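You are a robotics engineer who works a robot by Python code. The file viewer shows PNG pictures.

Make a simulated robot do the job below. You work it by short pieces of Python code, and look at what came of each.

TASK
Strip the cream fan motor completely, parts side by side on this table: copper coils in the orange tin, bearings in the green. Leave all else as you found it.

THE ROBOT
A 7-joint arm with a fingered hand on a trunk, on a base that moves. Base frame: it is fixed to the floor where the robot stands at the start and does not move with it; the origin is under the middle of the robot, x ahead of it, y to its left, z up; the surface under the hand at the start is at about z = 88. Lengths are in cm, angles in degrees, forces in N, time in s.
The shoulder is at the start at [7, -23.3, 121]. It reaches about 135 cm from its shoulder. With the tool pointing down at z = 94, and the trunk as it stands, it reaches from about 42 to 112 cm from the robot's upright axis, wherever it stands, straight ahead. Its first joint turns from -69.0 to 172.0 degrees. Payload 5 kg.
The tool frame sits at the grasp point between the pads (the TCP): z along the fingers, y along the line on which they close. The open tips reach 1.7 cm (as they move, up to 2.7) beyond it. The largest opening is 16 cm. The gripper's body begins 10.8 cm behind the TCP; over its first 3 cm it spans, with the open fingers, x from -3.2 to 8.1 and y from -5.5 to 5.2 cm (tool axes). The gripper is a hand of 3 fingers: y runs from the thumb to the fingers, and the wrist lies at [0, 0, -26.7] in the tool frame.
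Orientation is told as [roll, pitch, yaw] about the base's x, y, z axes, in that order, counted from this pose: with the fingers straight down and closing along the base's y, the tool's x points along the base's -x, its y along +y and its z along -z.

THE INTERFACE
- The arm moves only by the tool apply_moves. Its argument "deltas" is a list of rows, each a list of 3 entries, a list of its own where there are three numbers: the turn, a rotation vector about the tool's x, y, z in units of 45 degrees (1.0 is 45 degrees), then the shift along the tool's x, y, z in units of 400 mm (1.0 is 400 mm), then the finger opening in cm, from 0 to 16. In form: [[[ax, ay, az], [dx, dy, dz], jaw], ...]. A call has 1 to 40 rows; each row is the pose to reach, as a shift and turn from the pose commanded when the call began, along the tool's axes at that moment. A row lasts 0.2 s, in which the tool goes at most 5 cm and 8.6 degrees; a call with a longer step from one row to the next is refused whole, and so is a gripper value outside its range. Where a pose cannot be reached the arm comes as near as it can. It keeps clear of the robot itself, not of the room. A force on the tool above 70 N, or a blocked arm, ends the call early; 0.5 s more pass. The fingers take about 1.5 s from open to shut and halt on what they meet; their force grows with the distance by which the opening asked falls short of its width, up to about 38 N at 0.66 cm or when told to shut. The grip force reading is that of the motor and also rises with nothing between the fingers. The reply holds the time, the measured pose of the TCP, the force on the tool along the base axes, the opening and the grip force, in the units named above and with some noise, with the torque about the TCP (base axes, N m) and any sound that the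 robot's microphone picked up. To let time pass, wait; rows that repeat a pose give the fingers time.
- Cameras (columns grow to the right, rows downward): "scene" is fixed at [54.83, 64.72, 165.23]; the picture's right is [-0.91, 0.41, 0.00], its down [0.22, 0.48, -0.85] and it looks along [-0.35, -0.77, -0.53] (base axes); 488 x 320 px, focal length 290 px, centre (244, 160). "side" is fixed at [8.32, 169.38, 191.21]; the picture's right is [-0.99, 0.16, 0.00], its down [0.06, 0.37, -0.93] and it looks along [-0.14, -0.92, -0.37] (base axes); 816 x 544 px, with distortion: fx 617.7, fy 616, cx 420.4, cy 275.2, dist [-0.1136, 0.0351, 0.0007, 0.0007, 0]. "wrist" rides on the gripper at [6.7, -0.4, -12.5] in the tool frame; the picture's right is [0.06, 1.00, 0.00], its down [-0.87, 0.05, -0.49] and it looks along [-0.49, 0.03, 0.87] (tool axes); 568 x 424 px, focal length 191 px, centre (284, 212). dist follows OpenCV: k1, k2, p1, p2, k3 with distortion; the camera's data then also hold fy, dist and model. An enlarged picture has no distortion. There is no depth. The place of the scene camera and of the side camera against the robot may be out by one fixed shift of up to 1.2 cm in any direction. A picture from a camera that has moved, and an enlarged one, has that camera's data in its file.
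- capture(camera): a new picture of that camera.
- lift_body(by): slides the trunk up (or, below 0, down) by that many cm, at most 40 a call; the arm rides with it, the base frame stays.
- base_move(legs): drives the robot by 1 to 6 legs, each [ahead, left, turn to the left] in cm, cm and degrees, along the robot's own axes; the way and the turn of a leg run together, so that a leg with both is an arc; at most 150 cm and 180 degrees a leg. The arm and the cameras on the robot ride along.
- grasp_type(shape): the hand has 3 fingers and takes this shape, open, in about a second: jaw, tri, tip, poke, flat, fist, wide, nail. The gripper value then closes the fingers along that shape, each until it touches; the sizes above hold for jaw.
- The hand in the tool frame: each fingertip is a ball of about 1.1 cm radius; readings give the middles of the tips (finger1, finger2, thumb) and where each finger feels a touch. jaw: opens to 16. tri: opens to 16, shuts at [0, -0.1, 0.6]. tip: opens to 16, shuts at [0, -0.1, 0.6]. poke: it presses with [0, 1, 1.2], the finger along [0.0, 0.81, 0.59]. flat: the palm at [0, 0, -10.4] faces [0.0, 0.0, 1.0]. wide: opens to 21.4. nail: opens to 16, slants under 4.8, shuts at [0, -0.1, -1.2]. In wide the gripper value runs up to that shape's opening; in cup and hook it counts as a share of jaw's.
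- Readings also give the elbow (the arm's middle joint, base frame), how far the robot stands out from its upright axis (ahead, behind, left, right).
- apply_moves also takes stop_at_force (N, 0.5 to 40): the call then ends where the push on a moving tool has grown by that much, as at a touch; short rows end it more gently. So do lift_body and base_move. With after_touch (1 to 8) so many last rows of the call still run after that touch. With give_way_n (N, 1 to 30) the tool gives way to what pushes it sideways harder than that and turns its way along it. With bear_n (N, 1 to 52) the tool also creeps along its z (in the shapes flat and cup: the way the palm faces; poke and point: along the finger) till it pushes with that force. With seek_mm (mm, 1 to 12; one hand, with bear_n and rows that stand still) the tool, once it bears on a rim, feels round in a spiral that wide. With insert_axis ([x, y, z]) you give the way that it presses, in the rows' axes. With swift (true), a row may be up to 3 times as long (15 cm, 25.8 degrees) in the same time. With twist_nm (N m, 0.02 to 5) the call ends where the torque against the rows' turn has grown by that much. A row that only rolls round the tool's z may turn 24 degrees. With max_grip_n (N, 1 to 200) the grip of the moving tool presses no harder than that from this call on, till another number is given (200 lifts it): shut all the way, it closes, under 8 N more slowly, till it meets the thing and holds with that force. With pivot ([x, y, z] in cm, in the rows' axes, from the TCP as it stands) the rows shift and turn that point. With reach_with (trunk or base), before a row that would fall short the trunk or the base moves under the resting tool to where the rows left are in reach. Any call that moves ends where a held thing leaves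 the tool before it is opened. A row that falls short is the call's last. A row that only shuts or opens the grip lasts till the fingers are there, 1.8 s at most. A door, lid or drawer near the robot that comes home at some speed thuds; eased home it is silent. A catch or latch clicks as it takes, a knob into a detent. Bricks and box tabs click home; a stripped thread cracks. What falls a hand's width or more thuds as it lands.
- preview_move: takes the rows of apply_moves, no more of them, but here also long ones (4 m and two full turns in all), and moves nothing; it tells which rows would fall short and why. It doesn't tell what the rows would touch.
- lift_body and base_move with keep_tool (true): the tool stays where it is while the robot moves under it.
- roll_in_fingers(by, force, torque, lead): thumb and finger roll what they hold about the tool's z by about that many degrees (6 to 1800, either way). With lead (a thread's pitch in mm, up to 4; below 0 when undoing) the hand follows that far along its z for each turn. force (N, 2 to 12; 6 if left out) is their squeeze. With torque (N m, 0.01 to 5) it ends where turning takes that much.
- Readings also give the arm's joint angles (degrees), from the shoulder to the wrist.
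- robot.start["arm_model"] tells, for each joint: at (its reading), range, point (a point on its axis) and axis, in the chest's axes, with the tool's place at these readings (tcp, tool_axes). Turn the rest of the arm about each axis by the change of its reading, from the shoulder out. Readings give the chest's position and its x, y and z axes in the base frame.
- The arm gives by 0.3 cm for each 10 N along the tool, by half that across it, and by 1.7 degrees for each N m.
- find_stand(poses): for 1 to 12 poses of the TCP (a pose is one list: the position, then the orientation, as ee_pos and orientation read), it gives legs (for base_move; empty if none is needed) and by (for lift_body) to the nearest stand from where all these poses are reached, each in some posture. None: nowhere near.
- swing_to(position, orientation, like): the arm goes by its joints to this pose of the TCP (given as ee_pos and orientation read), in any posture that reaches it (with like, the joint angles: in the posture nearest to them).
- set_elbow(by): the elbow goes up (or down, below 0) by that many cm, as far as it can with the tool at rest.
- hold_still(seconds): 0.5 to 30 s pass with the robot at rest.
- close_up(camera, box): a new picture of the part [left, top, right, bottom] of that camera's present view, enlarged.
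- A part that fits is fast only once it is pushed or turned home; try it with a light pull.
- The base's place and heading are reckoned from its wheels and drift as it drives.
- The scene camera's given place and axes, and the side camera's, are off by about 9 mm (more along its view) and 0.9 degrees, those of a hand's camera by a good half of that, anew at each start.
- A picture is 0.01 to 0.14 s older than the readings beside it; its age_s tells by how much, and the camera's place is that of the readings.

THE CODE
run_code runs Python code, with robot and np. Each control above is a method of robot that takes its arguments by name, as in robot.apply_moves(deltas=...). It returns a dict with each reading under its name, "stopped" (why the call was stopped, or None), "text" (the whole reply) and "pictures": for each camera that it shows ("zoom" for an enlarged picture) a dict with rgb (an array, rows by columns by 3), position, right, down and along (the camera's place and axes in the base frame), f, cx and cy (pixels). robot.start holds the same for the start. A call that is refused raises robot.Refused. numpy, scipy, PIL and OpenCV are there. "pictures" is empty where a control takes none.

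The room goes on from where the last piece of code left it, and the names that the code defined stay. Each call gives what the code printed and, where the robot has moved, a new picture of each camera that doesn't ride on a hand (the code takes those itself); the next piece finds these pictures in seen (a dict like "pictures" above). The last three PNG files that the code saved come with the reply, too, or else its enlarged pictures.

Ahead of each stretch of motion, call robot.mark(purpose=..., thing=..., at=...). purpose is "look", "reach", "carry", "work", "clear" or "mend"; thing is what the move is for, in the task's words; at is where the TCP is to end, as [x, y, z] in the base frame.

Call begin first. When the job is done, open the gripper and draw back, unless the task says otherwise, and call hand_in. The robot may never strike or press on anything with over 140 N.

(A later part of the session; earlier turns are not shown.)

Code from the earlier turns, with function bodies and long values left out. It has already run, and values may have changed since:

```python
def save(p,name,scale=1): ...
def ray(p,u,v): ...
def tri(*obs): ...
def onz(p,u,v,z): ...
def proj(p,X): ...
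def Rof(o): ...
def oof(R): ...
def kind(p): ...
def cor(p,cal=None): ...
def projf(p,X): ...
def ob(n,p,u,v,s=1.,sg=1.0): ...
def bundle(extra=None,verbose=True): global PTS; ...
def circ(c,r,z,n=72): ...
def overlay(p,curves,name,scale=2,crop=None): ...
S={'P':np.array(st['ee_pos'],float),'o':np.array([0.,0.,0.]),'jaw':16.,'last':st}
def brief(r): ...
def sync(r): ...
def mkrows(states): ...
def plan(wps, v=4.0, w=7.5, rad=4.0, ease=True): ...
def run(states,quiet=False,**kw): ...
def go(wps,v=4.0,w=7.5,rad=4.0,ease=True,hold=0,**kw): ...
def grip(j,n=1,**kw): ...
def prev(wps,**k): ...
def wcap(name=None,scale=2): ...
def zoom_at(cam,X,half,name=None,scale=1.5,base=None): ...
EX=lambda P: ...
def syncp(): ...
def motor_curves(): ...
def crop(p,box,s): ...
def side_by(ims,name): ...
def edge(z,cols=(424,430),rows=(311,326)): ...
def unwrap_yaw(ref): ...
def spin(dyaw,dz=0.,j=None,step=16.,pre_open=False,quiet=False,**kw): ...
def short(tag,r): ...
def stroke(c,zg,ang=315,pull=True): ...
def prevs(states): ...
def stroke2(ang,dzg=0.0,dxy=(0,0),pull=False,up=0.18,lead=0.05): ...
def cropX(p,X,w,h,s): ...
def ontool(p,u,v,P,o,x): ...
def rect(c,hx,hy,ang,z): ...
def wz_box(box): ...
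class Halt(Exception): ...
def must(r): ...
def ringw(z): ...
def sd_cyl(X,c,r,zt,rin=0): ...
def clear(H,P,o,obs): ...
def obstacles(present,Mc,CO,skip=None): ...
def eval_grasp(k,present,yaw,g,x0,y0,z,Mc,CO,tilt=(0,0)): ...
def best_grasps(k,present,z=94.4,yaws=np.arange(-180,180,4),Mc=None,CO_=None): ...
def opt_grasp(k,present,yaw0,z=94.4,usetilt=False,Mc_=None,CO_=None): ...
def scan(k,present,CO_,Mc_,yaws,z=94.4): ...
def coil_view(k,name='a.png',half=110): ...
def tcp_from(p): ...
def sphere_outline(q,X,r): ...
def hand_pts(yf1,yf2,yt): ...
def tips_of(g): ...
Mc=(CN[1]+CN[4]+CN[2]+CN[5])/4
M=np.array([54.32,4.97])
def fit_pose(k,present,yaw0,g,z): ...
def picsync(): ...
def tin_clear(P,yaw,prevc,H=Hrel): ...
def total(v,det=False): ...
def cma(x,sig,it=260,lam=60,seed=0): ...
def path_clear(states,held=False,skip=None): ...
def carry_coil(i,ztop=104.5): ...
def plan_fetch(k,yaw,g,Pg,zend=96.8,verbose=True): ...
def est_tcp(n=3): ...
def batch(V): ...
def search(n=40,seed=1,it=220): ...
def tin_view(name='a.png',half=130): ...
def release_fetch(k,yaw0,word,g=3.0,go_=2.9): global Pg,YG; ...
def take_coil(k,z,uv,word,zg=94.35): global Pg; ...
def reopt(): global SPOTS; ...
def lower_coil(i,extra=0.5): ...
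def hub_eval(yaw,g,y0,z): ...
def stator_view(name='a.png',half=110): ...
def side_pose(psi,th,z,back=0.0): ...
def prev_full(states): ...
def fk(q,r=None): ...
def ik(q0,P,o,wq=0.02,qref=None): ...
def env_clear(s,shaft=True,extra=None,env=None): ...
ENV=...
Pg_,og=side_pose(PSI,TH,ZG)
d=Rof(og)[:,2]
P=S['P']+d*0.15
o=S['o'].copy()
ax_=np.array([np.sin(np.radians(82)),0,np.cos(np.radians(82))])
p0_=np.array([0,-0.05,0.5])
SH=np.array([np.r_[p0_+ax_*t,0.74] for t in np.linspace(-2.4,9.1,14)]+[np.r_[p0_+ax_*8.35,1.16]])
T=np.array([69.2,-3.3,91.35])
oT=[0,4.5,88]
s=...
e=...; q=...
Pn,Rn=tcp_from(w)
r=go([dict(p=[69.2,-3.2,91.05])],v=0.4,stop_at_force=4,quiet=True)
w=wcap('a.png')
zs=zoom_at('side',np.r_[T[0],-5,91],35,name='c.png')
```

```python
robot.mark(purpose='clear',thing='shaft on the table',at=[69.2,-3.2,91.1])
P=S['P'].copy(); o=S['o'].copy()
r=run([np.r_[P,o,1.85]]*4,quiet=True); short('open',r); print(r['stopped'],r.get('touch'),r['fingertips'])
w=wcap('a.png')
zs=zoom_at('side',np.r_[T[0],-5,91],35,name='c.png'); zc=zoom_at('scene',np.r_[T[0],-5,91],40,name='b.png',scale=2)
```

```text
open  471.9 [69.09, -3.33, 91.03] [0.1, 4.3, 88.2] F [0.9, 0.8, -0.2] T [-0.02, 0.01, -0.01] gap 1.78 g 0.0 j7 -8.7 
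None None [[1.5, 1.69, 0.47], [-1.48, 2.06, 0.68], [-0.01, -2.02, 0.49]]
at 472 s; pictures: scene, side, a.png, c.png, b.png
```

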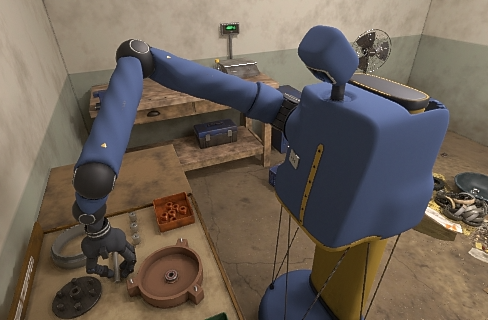

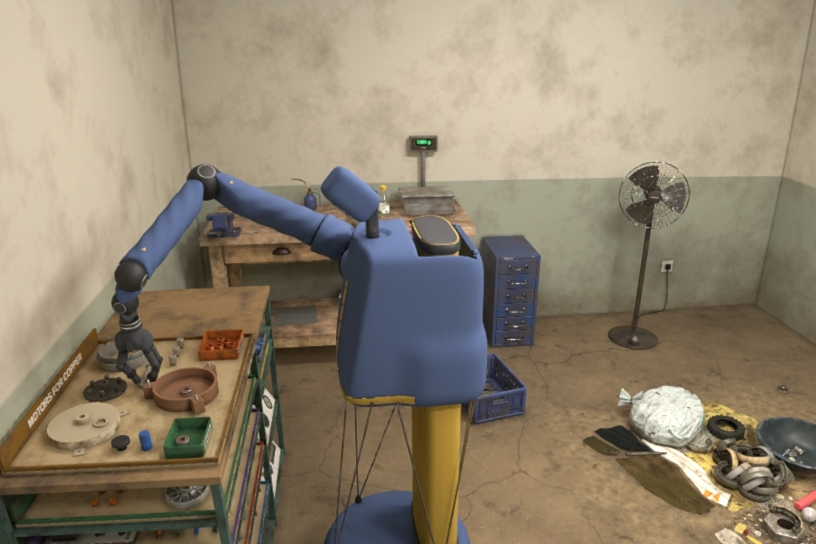

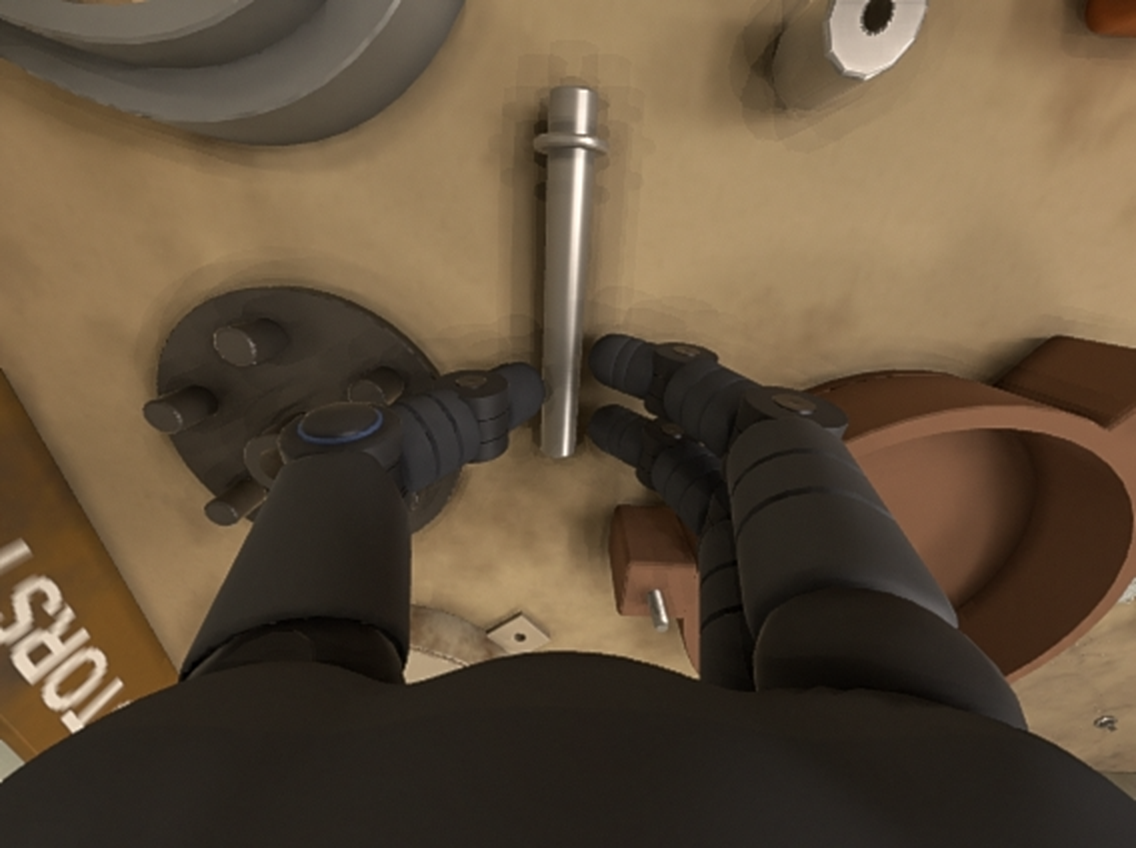

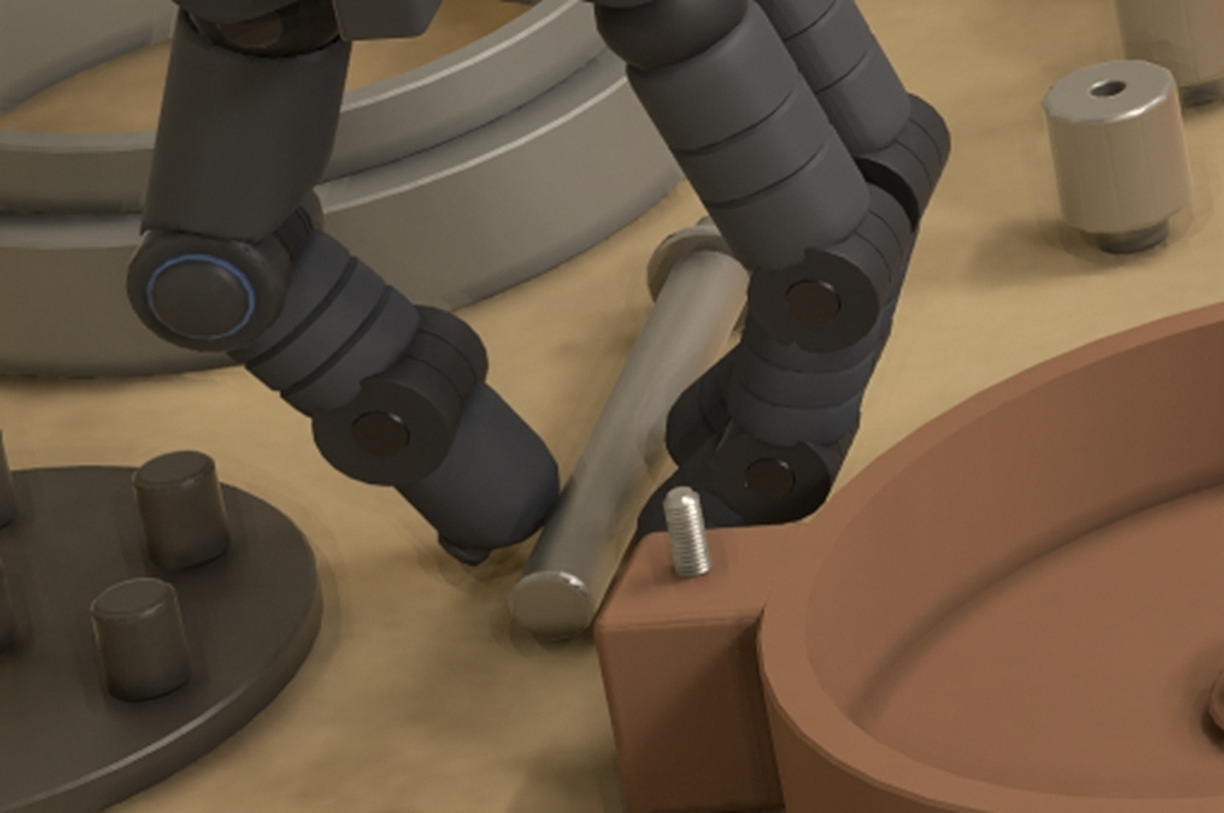

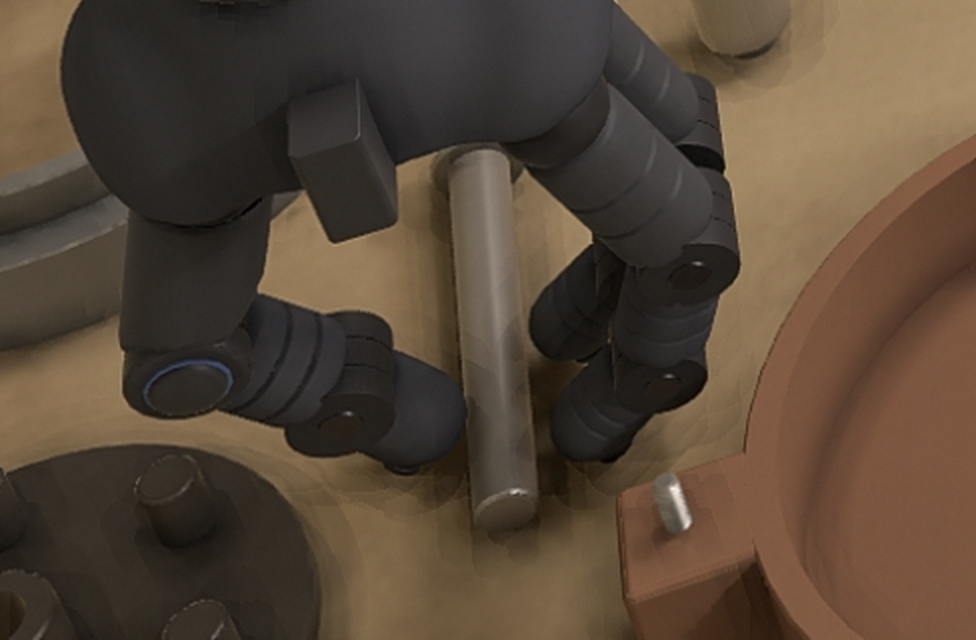

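```python
ENV2=[e for e in ENV if e[0] is not M]+[(M,9.35,93.15,8.5),(Mc,1.75,91.0)]
Pb=np.r_[Mc+[0,-0.18],91.6]
s=plan([dict(z=93.2,j=2.8,r=0.8),dict(z=97.3,o=[0,0,80],j=3.4,r=2),dict(p=np.r_[Pb[:2],98.0],yaw=8,j=4.3,r=2.5),dict(z=93.6,yaw=-3)],w=8.2)
print(len(s),env_clear(s[2:],shaft=False,env=ENV2)); print(prev_full(s)['text'][:30])
assert env_clear(s[2:],shaft=False,env=ENV2)[0]>0.55
robot.mark(purpose='reach',thing='lower bearing',at=Pb.round(1).tolist())
r=must(run(s,quiet=True)); short('over',r); print(r['fingertips'])
def brg_view(name='a.png',half=70):
    w=wcap(); z=zoom_at('wrist',np.r_[Mc,91],half,base=w)
    overlay(z,[circ(Mc,1.75,90.9),circ(Mc,0.77,90.9),circ(Mc,2.25,90.0)],name,2); print(tcp_from(w)[0].round(2),S['P'].round(2)); return z
z=brg_view()
zs=zoom_at('side',np.r_[62,0,92],65,name='c.png'); zc=zoom_at('scene',np.r_[Mc,92],35,name='b.png',scale=2)
```

```text
15 (1.44, [54.3, 4.8, 93.6, 0.0, 0.0, -3.0], [1.5, 3.1, 0.6, 1.1], [54.3, 4.9])
every row is in reach
fingerti
over  475.3 [54.2, 4.67, 93.93] [0.1, 0.2, -3.0] F [-0.3, 0.1, 0.5] T [0.01, 0.01, -0.01] gap 4.14 g 0.0 j7 100.6 
[[1.44, 3.16, 0.66], [-1.46, 3.06, 0.71], [-0.03, -3.28, 0.49]]
[54.32  4.71 93.84] [54.31  4.76 93.6 ]
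at 475 s; pictures: scene, side, a.png, c.png, b.png
```

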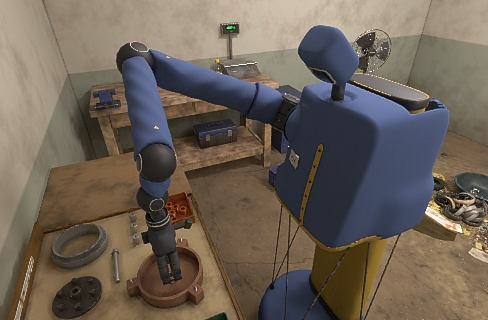

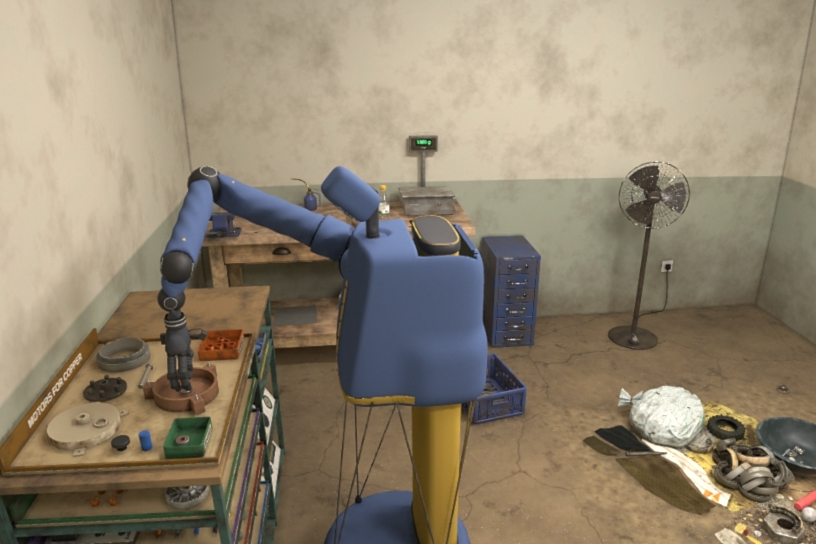

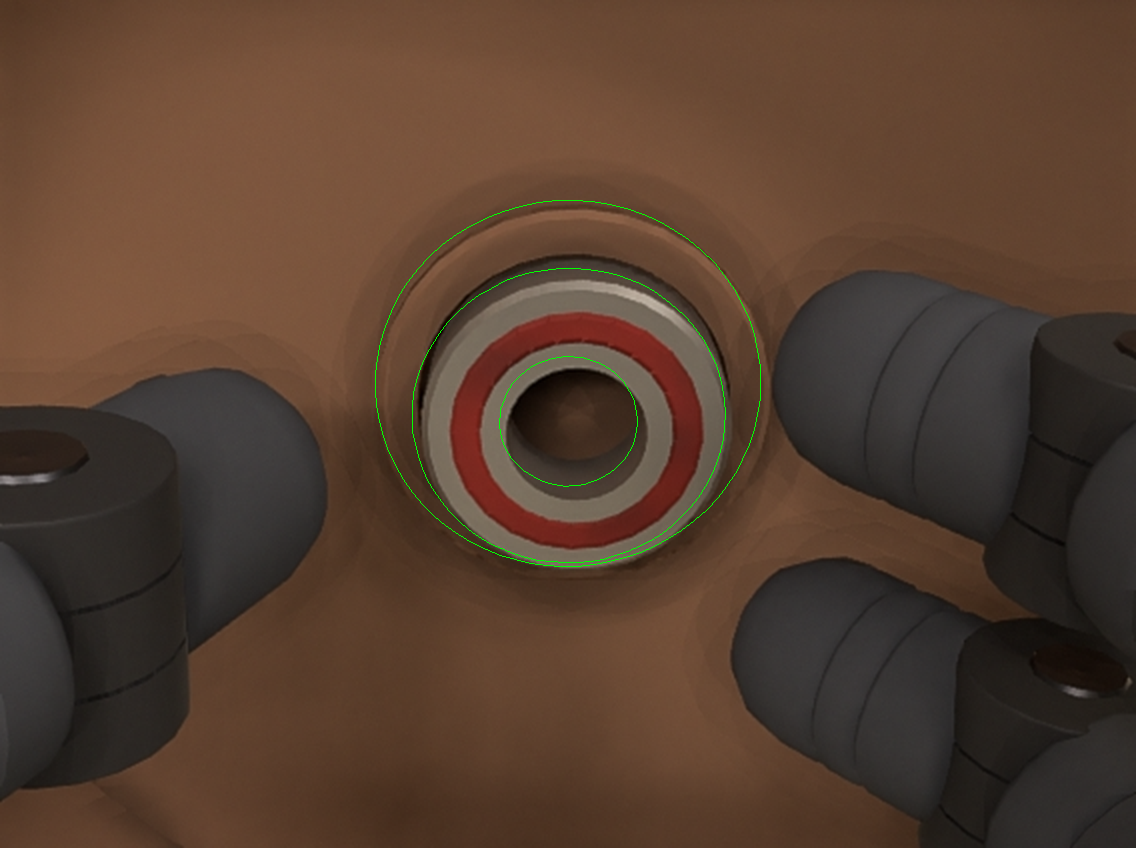

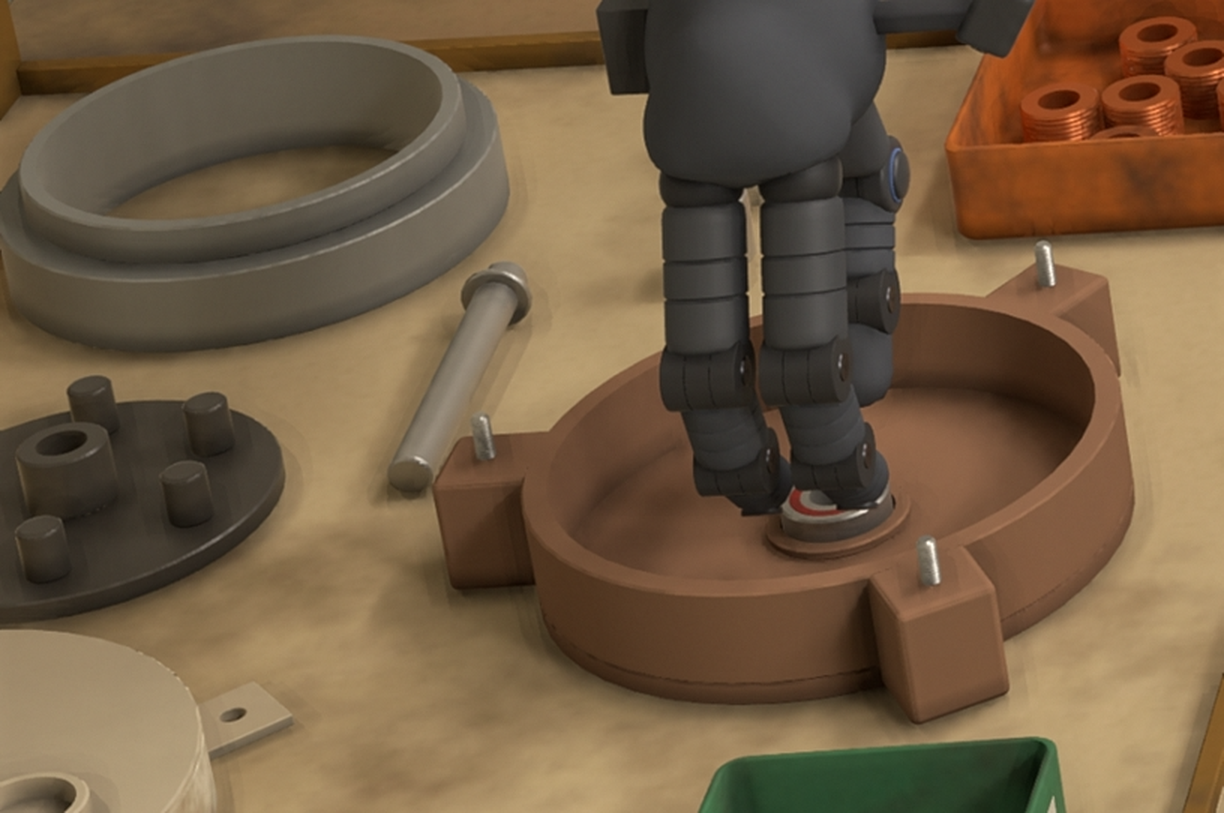

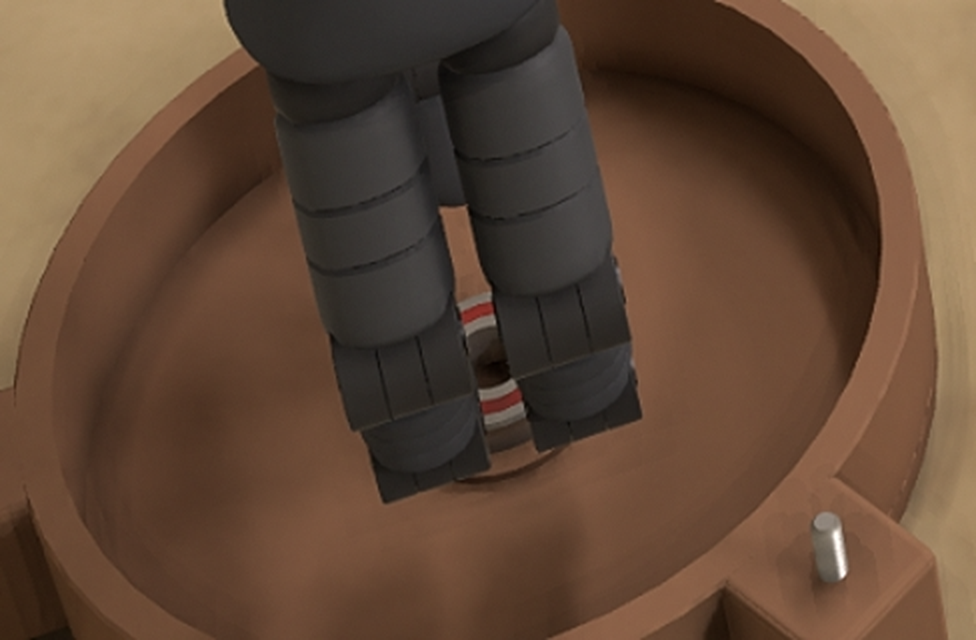

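```python
cb=onz(cor(z),577/2,430/2,90.9)[:2]; print(cb)
cb=0.6*cb+0.4*Mc
S['P'][:]=0.5*S['P']+0.5*tcp_from(wcap())[0]
r=go([dict(p=np.r_[cb+[0,-0.18],92.8],r=0.4),dict(z=90.9)],v=0.4,stop_at_force=3,quiet=True); short('down',r); print(r['stopped'],r.get('touch'),r['fingertips'])
z=brg_view(); zs=zoom_at('side',np.r_[Mc,91.5],22,name='c.png')
```

```text
[54.39  5.03]
down stop 477.4 [54.41, 4.78, 91.69] [0.2, 0.1, -2.7] F [0.0, -0.8, 1.1] T [-0.04, -0.02, 0.01] gap 4.25 g 0.1 j7 100.6 
stopped in row 8: the force on the tool changed by as much as was asked; the commanded pose now lies on the row's line, as far along as the tool got [None, [-2.13, 3.18, 1.94], [-0.46, -3.7, 1.8]] [[1.48, 3.2, 0.59], [-1.55, 3.21, 0.57], [-0.03, -3.28, 0.49]]
[54.24  4.65 91.57] [54.41  4.78 91.69]
at 477 s; pictures: scene, side, a.png, c.png
```

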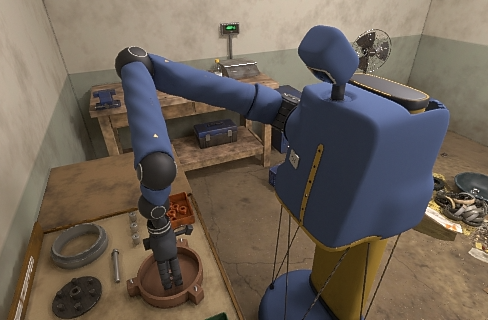

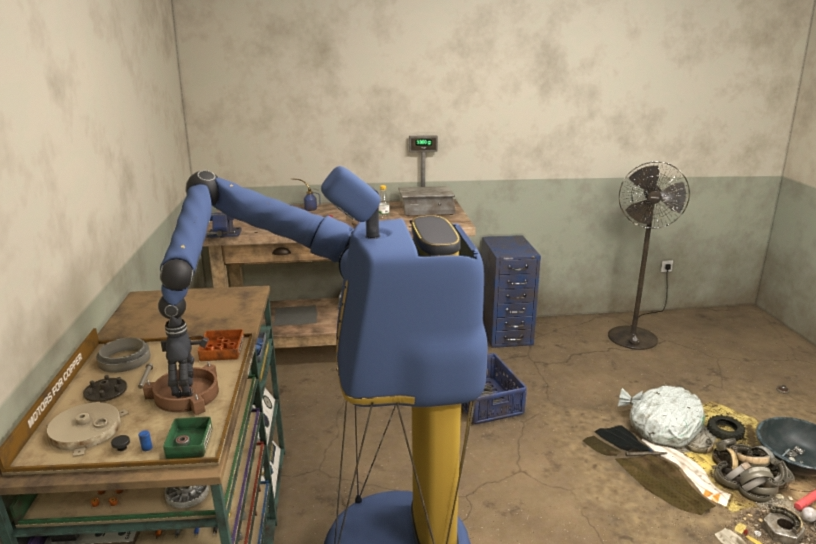

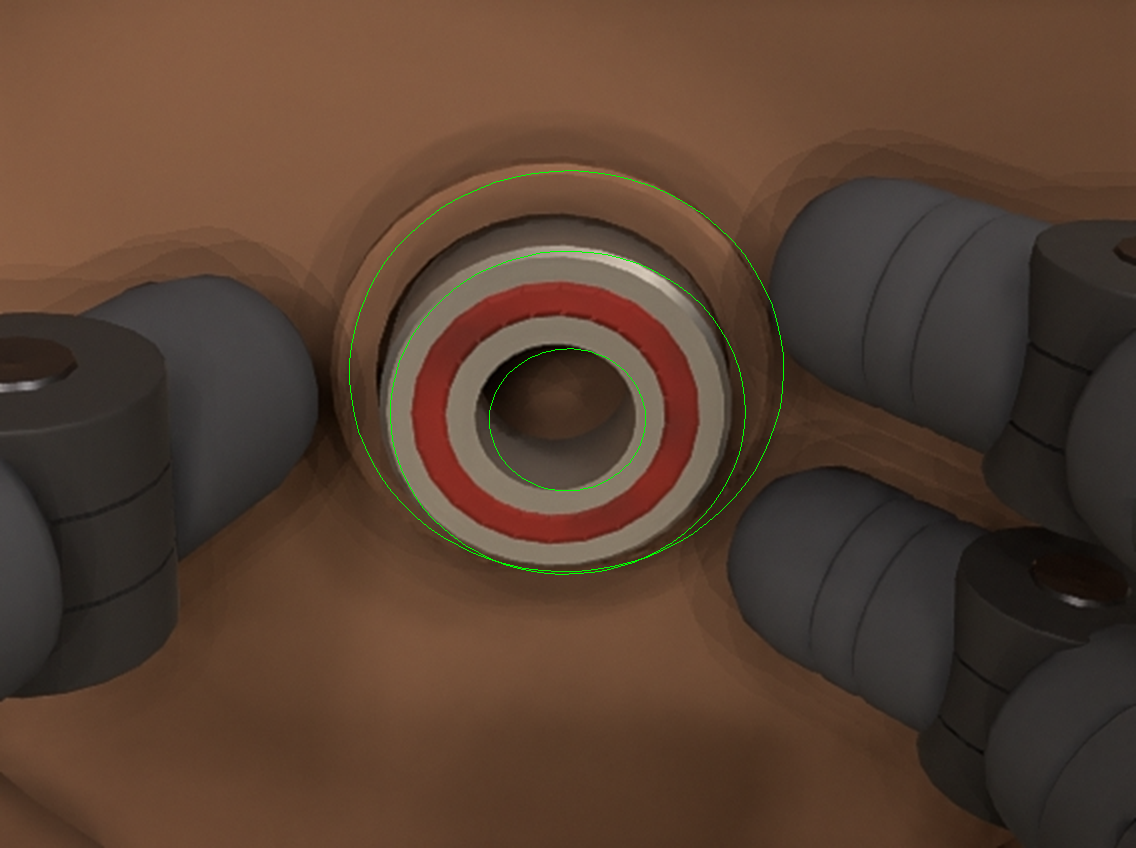

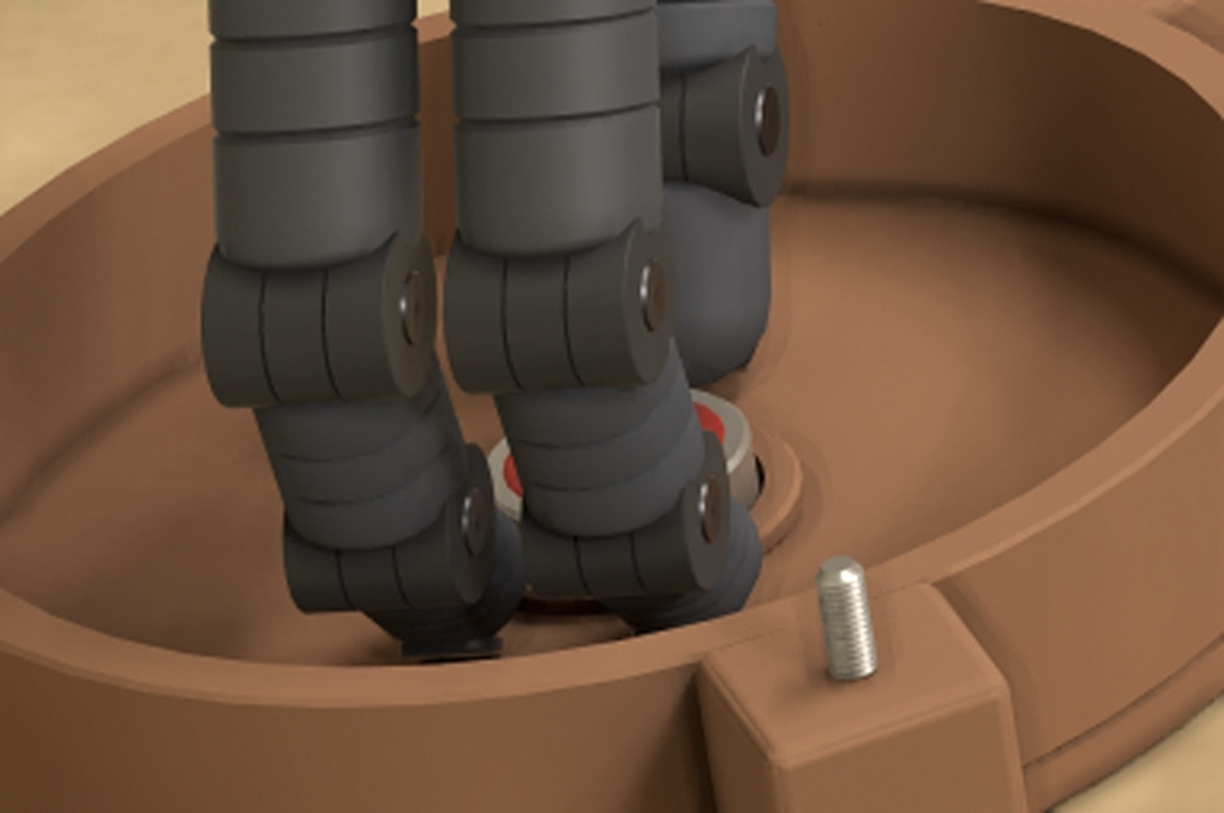

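```python
robot.mark(purpose='work',thing='lower bearing out of its seat',at=[54.3,4.7,92.9])
P=S['P'].copy(); o=S['o'].copy()
r=run([np.r_[P,o,0]]*2,max_grip_n=7,quiet=True); short('grip',r); print(r['stopped'],r.get('touch'),r['fingertips'])
z=brg_view('b.png')
if not r['stopped'] and 2.5<r['finger_gap']<3.6:
    r=go([dict(z=P[2]+1.2)],v=0.5,stop_at_force=8,quiet=True); short('lift',r); print(r['stopped'],r.get('touch'),r['fingertips'])
z=brg_view(); zs=zoom_at('side',np.r_[Mc,91.5],22,name='c.png')
```

```text
grip  478.3 [54.19, 4.86, 91.75] [0.0, 0.2, -2.9] F [-0.8, 1.4, 3.6] T [0.01, 0.01, 0.01] gap 2.64 g 1.2 j7 100.6 
None [[1.28, 1.89, 1.28], [-1.32, 1.88, 1.2], [-0.17, -1.86, 1.14]] [[1.48, 2.37, 0.68], [-1.48, 2.49, 0.75], [-0.05, -2.59, 0.52]]
[54.31  4.78 91.77] [54.41  4.78 91.69]
lift  479.4 [54.19, 4.75, 92.82] [0.1, 0.2, -2.9] F [-0.8, 0.5, -0.2] T [-0.01, -0.01, -0.02] gap 2.01 g 6.8 j7 100.6 
None [None, [-1.05, 1.19, 0.9], None] [[1.48, 1.79, 0.49], [-1.53, 2.06, 0.63], [0.04, -1.79, 0.25]]
[54.15  4.81 92.79] [54.41  4.78 92.89]
at 480 s; pictures: scene, side, b.png, a.png, c.png
```

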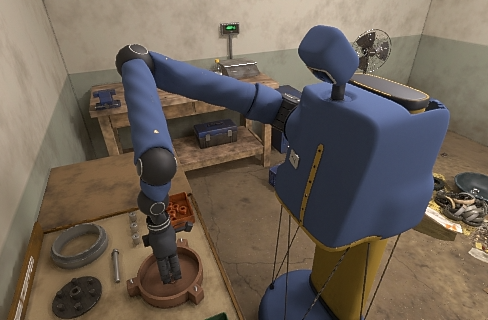

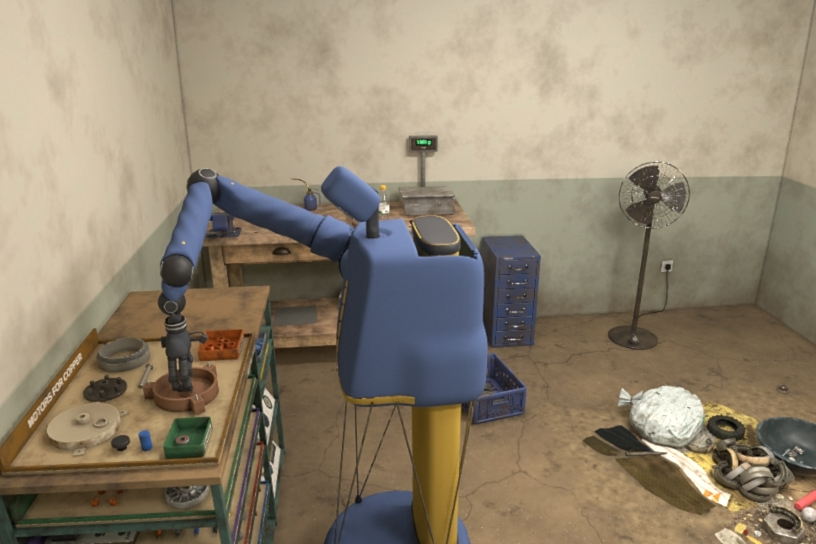

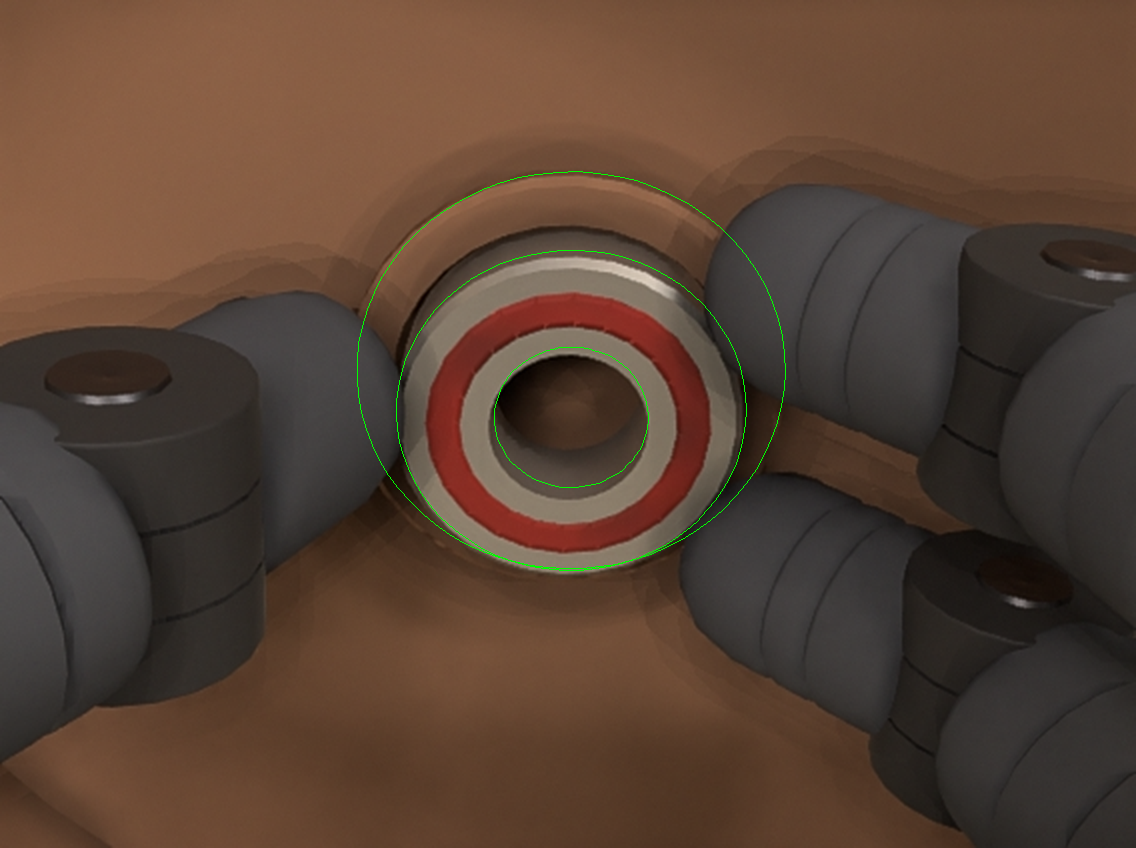

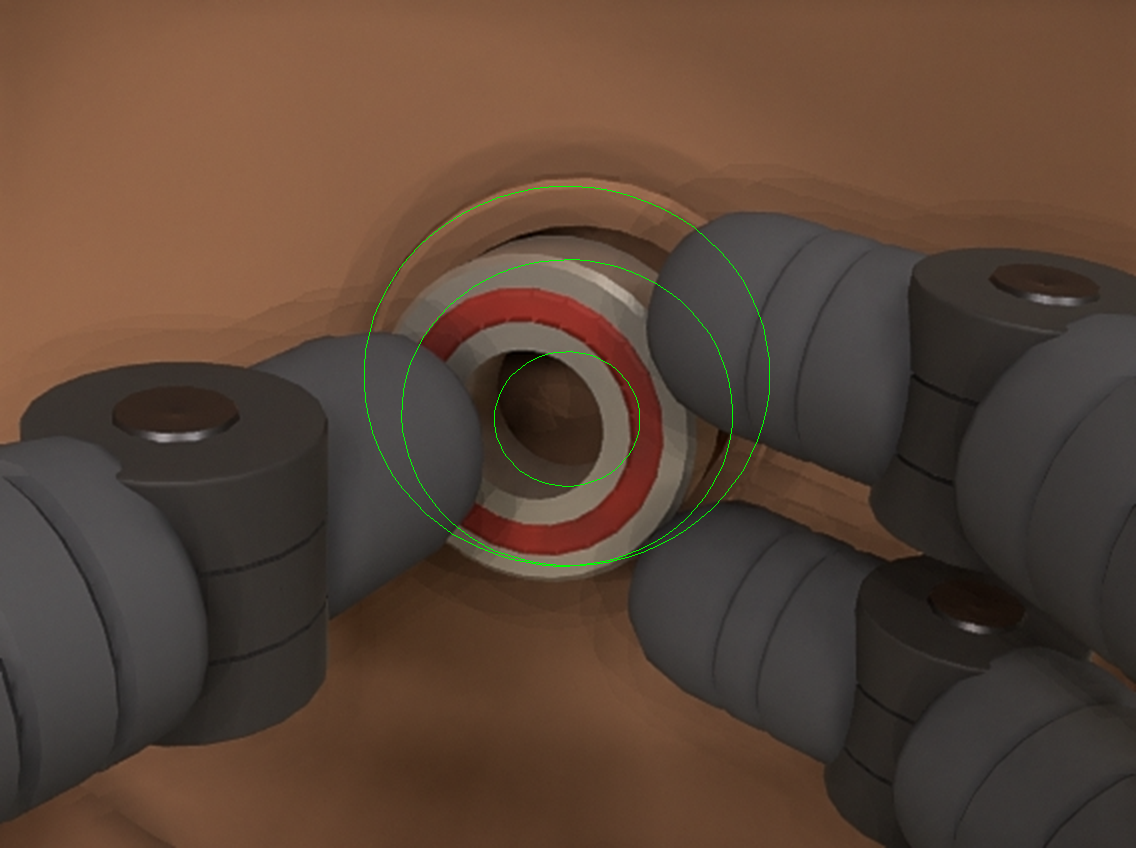

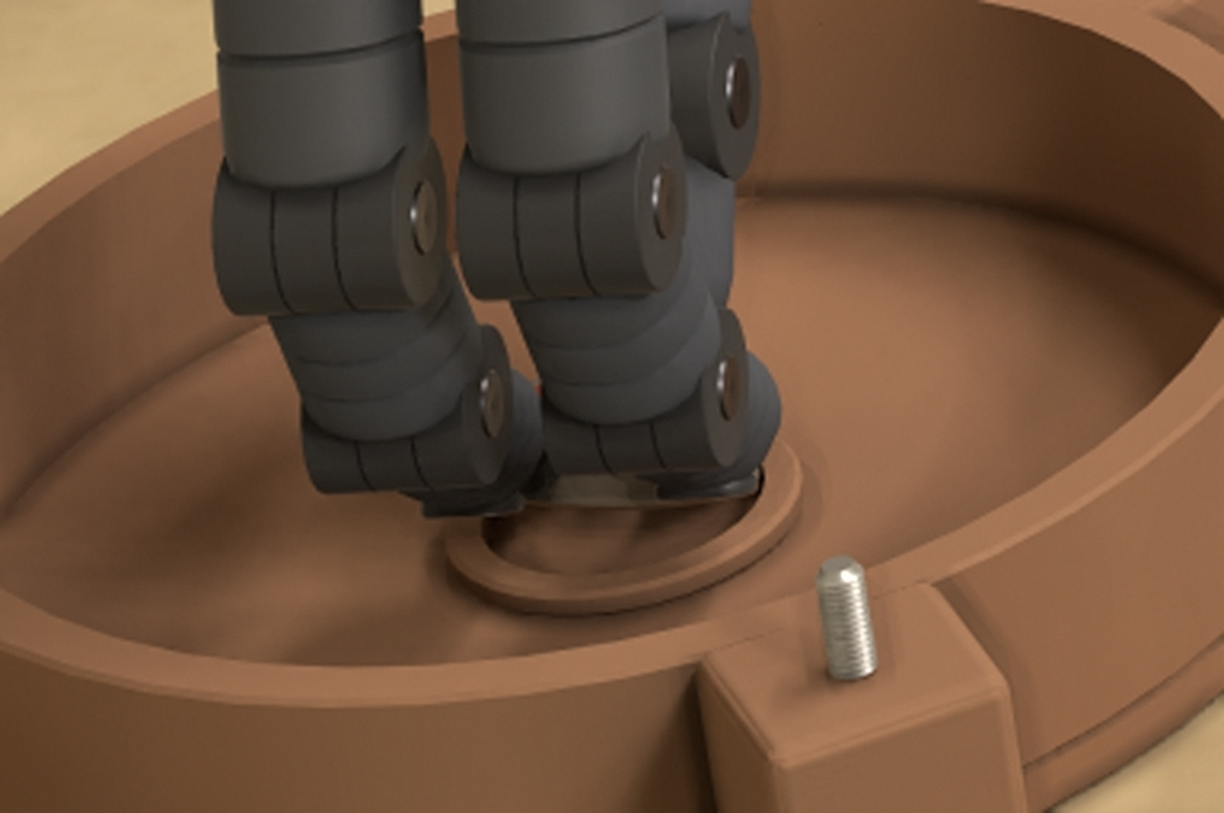

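```python
print(S['last']['text'])
z=brg_view('a.png'); zc=zoom_at('scene',np.r_[Mc,91.5],16,name='b.png',scale=2); zs=zoom_at('side',np.r_[Mc,91.5],14,name='c.png',scale=1.2)
```

```text
clock: 479.4
ee_pos: [54.19, 4.75, 92.82]
orientation: [0.1, 0.2, -2.9]
contact_force: [-0.8, 0.5, -0.2]
torque: [-0.01, -0.01, -0.02]
finger_gap: 2.01
grasp_force: 6.8
shape: jaw
fingertips: [[1.48, 1.79, 0.49], [-1.53, 2.06, 0.63], [0.04, -1.79, 0.25]]
touch: [-, [-1.05, 1.19, 0.9], -]
joint angles: [115.2, 16.0, -110.6, 114.9, -67.8, 16.4, 100.6]
elbow: [48.28, -35.44, 142.69]
joints allow a turn about the tool's z of: [70.0, -280.0]
trunk travel left (down, up): [-59.9, 34.1]
robot x, y, heading: [-8.95, 0.23, 0.0]
stands out: [68.4, 28.0, 28.0, 44.1]
chest position: [-8.47, -0.19, 120.81]
chest axes: [[1.0, -0.0003, -0.0046], [0.0003, 1.0, 0.0022], [0.0046, -0.0022, 1.0]]
[54.26  4.82 92.86] [54.41  4.78 92.89]
at 480 s; pictures: a.png, b.png, c.png
```

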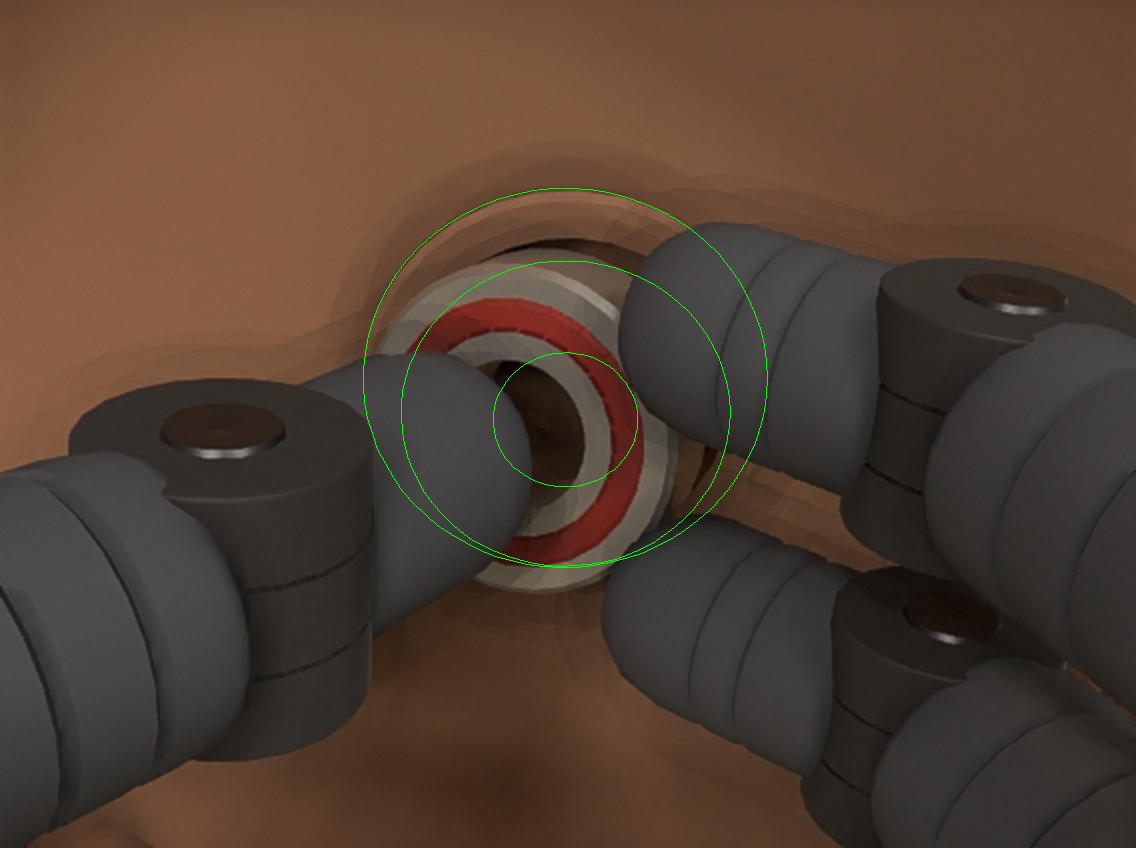

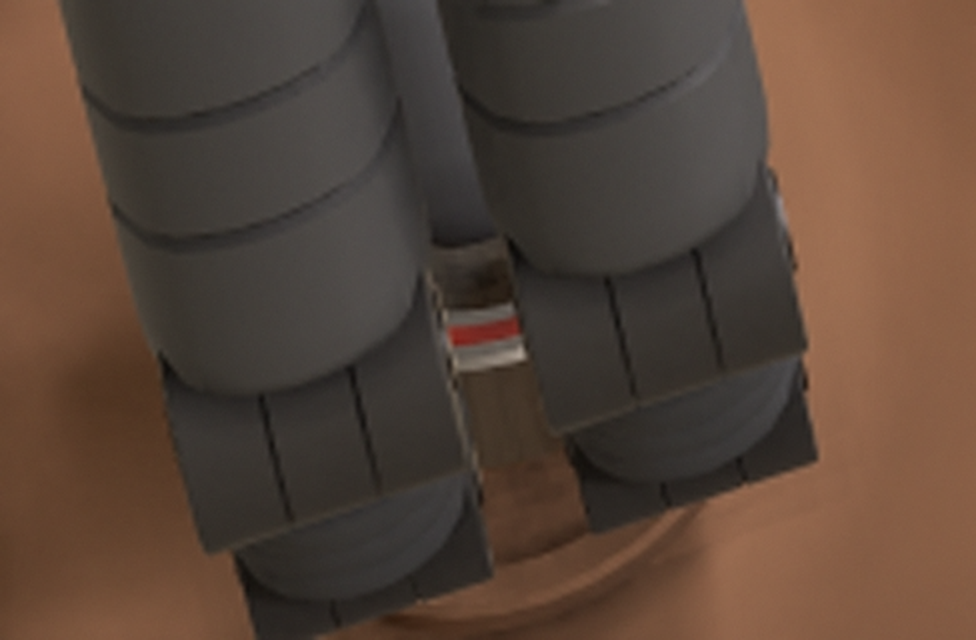

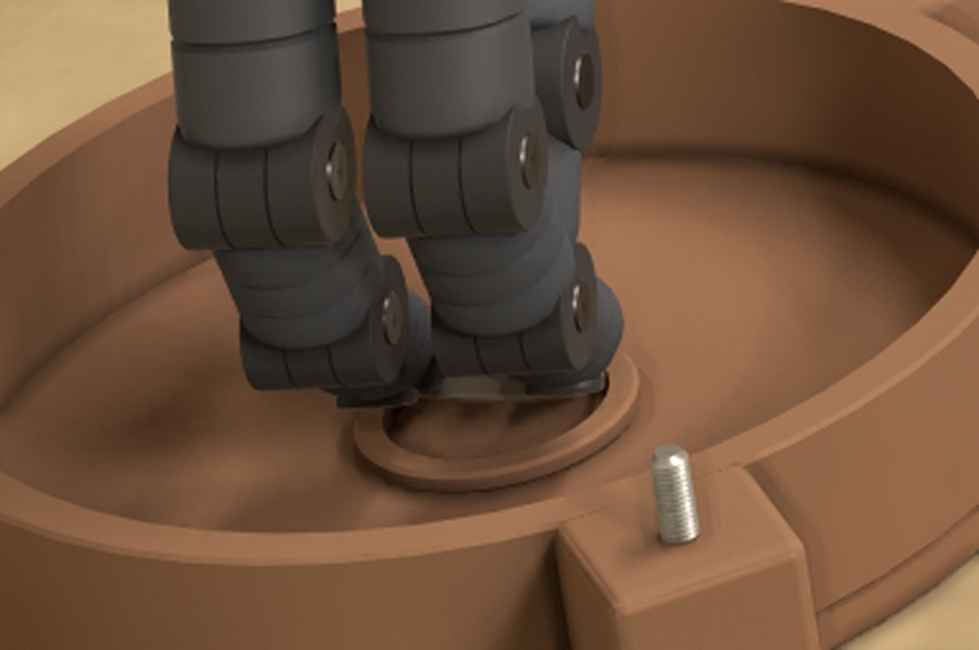

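```python
robot.mark(purpose='mend',thing='lower bearing, tipped in its seat',at=[54.3,4.8,92.9])
P=S['P'].copy(); o=S['o'].copy()
r=run([np.r_[P,o,j] for j in (1.8,2.6,3.4,4.2)],quiet=True); short('open',r); print(r['stopped'],r.get('touch'),r['fingertips'])
z=brg_view('a.png'); zs=zoom_at('side',np.r_[Mc,91.5],22,name='c.png')
```

```text
open  482.3 [54.18, 4.75, 92.79] [0.1, 0.2, -2.9] F [-0.2, -0.2, 0.1] T [-0.02, 0.0, -0.01] gap 4.11 g 0.0 j7 100.6 
None None [[1.51, 3.11, 0.71], [-1.48, 3.11, 0.71], [0.03, -3.28, 0.56]]
[54.17  4.65 92.64] [54.41  4.78 92.89]
at 482 s; pictures: scene, side, a.png, c.png
```

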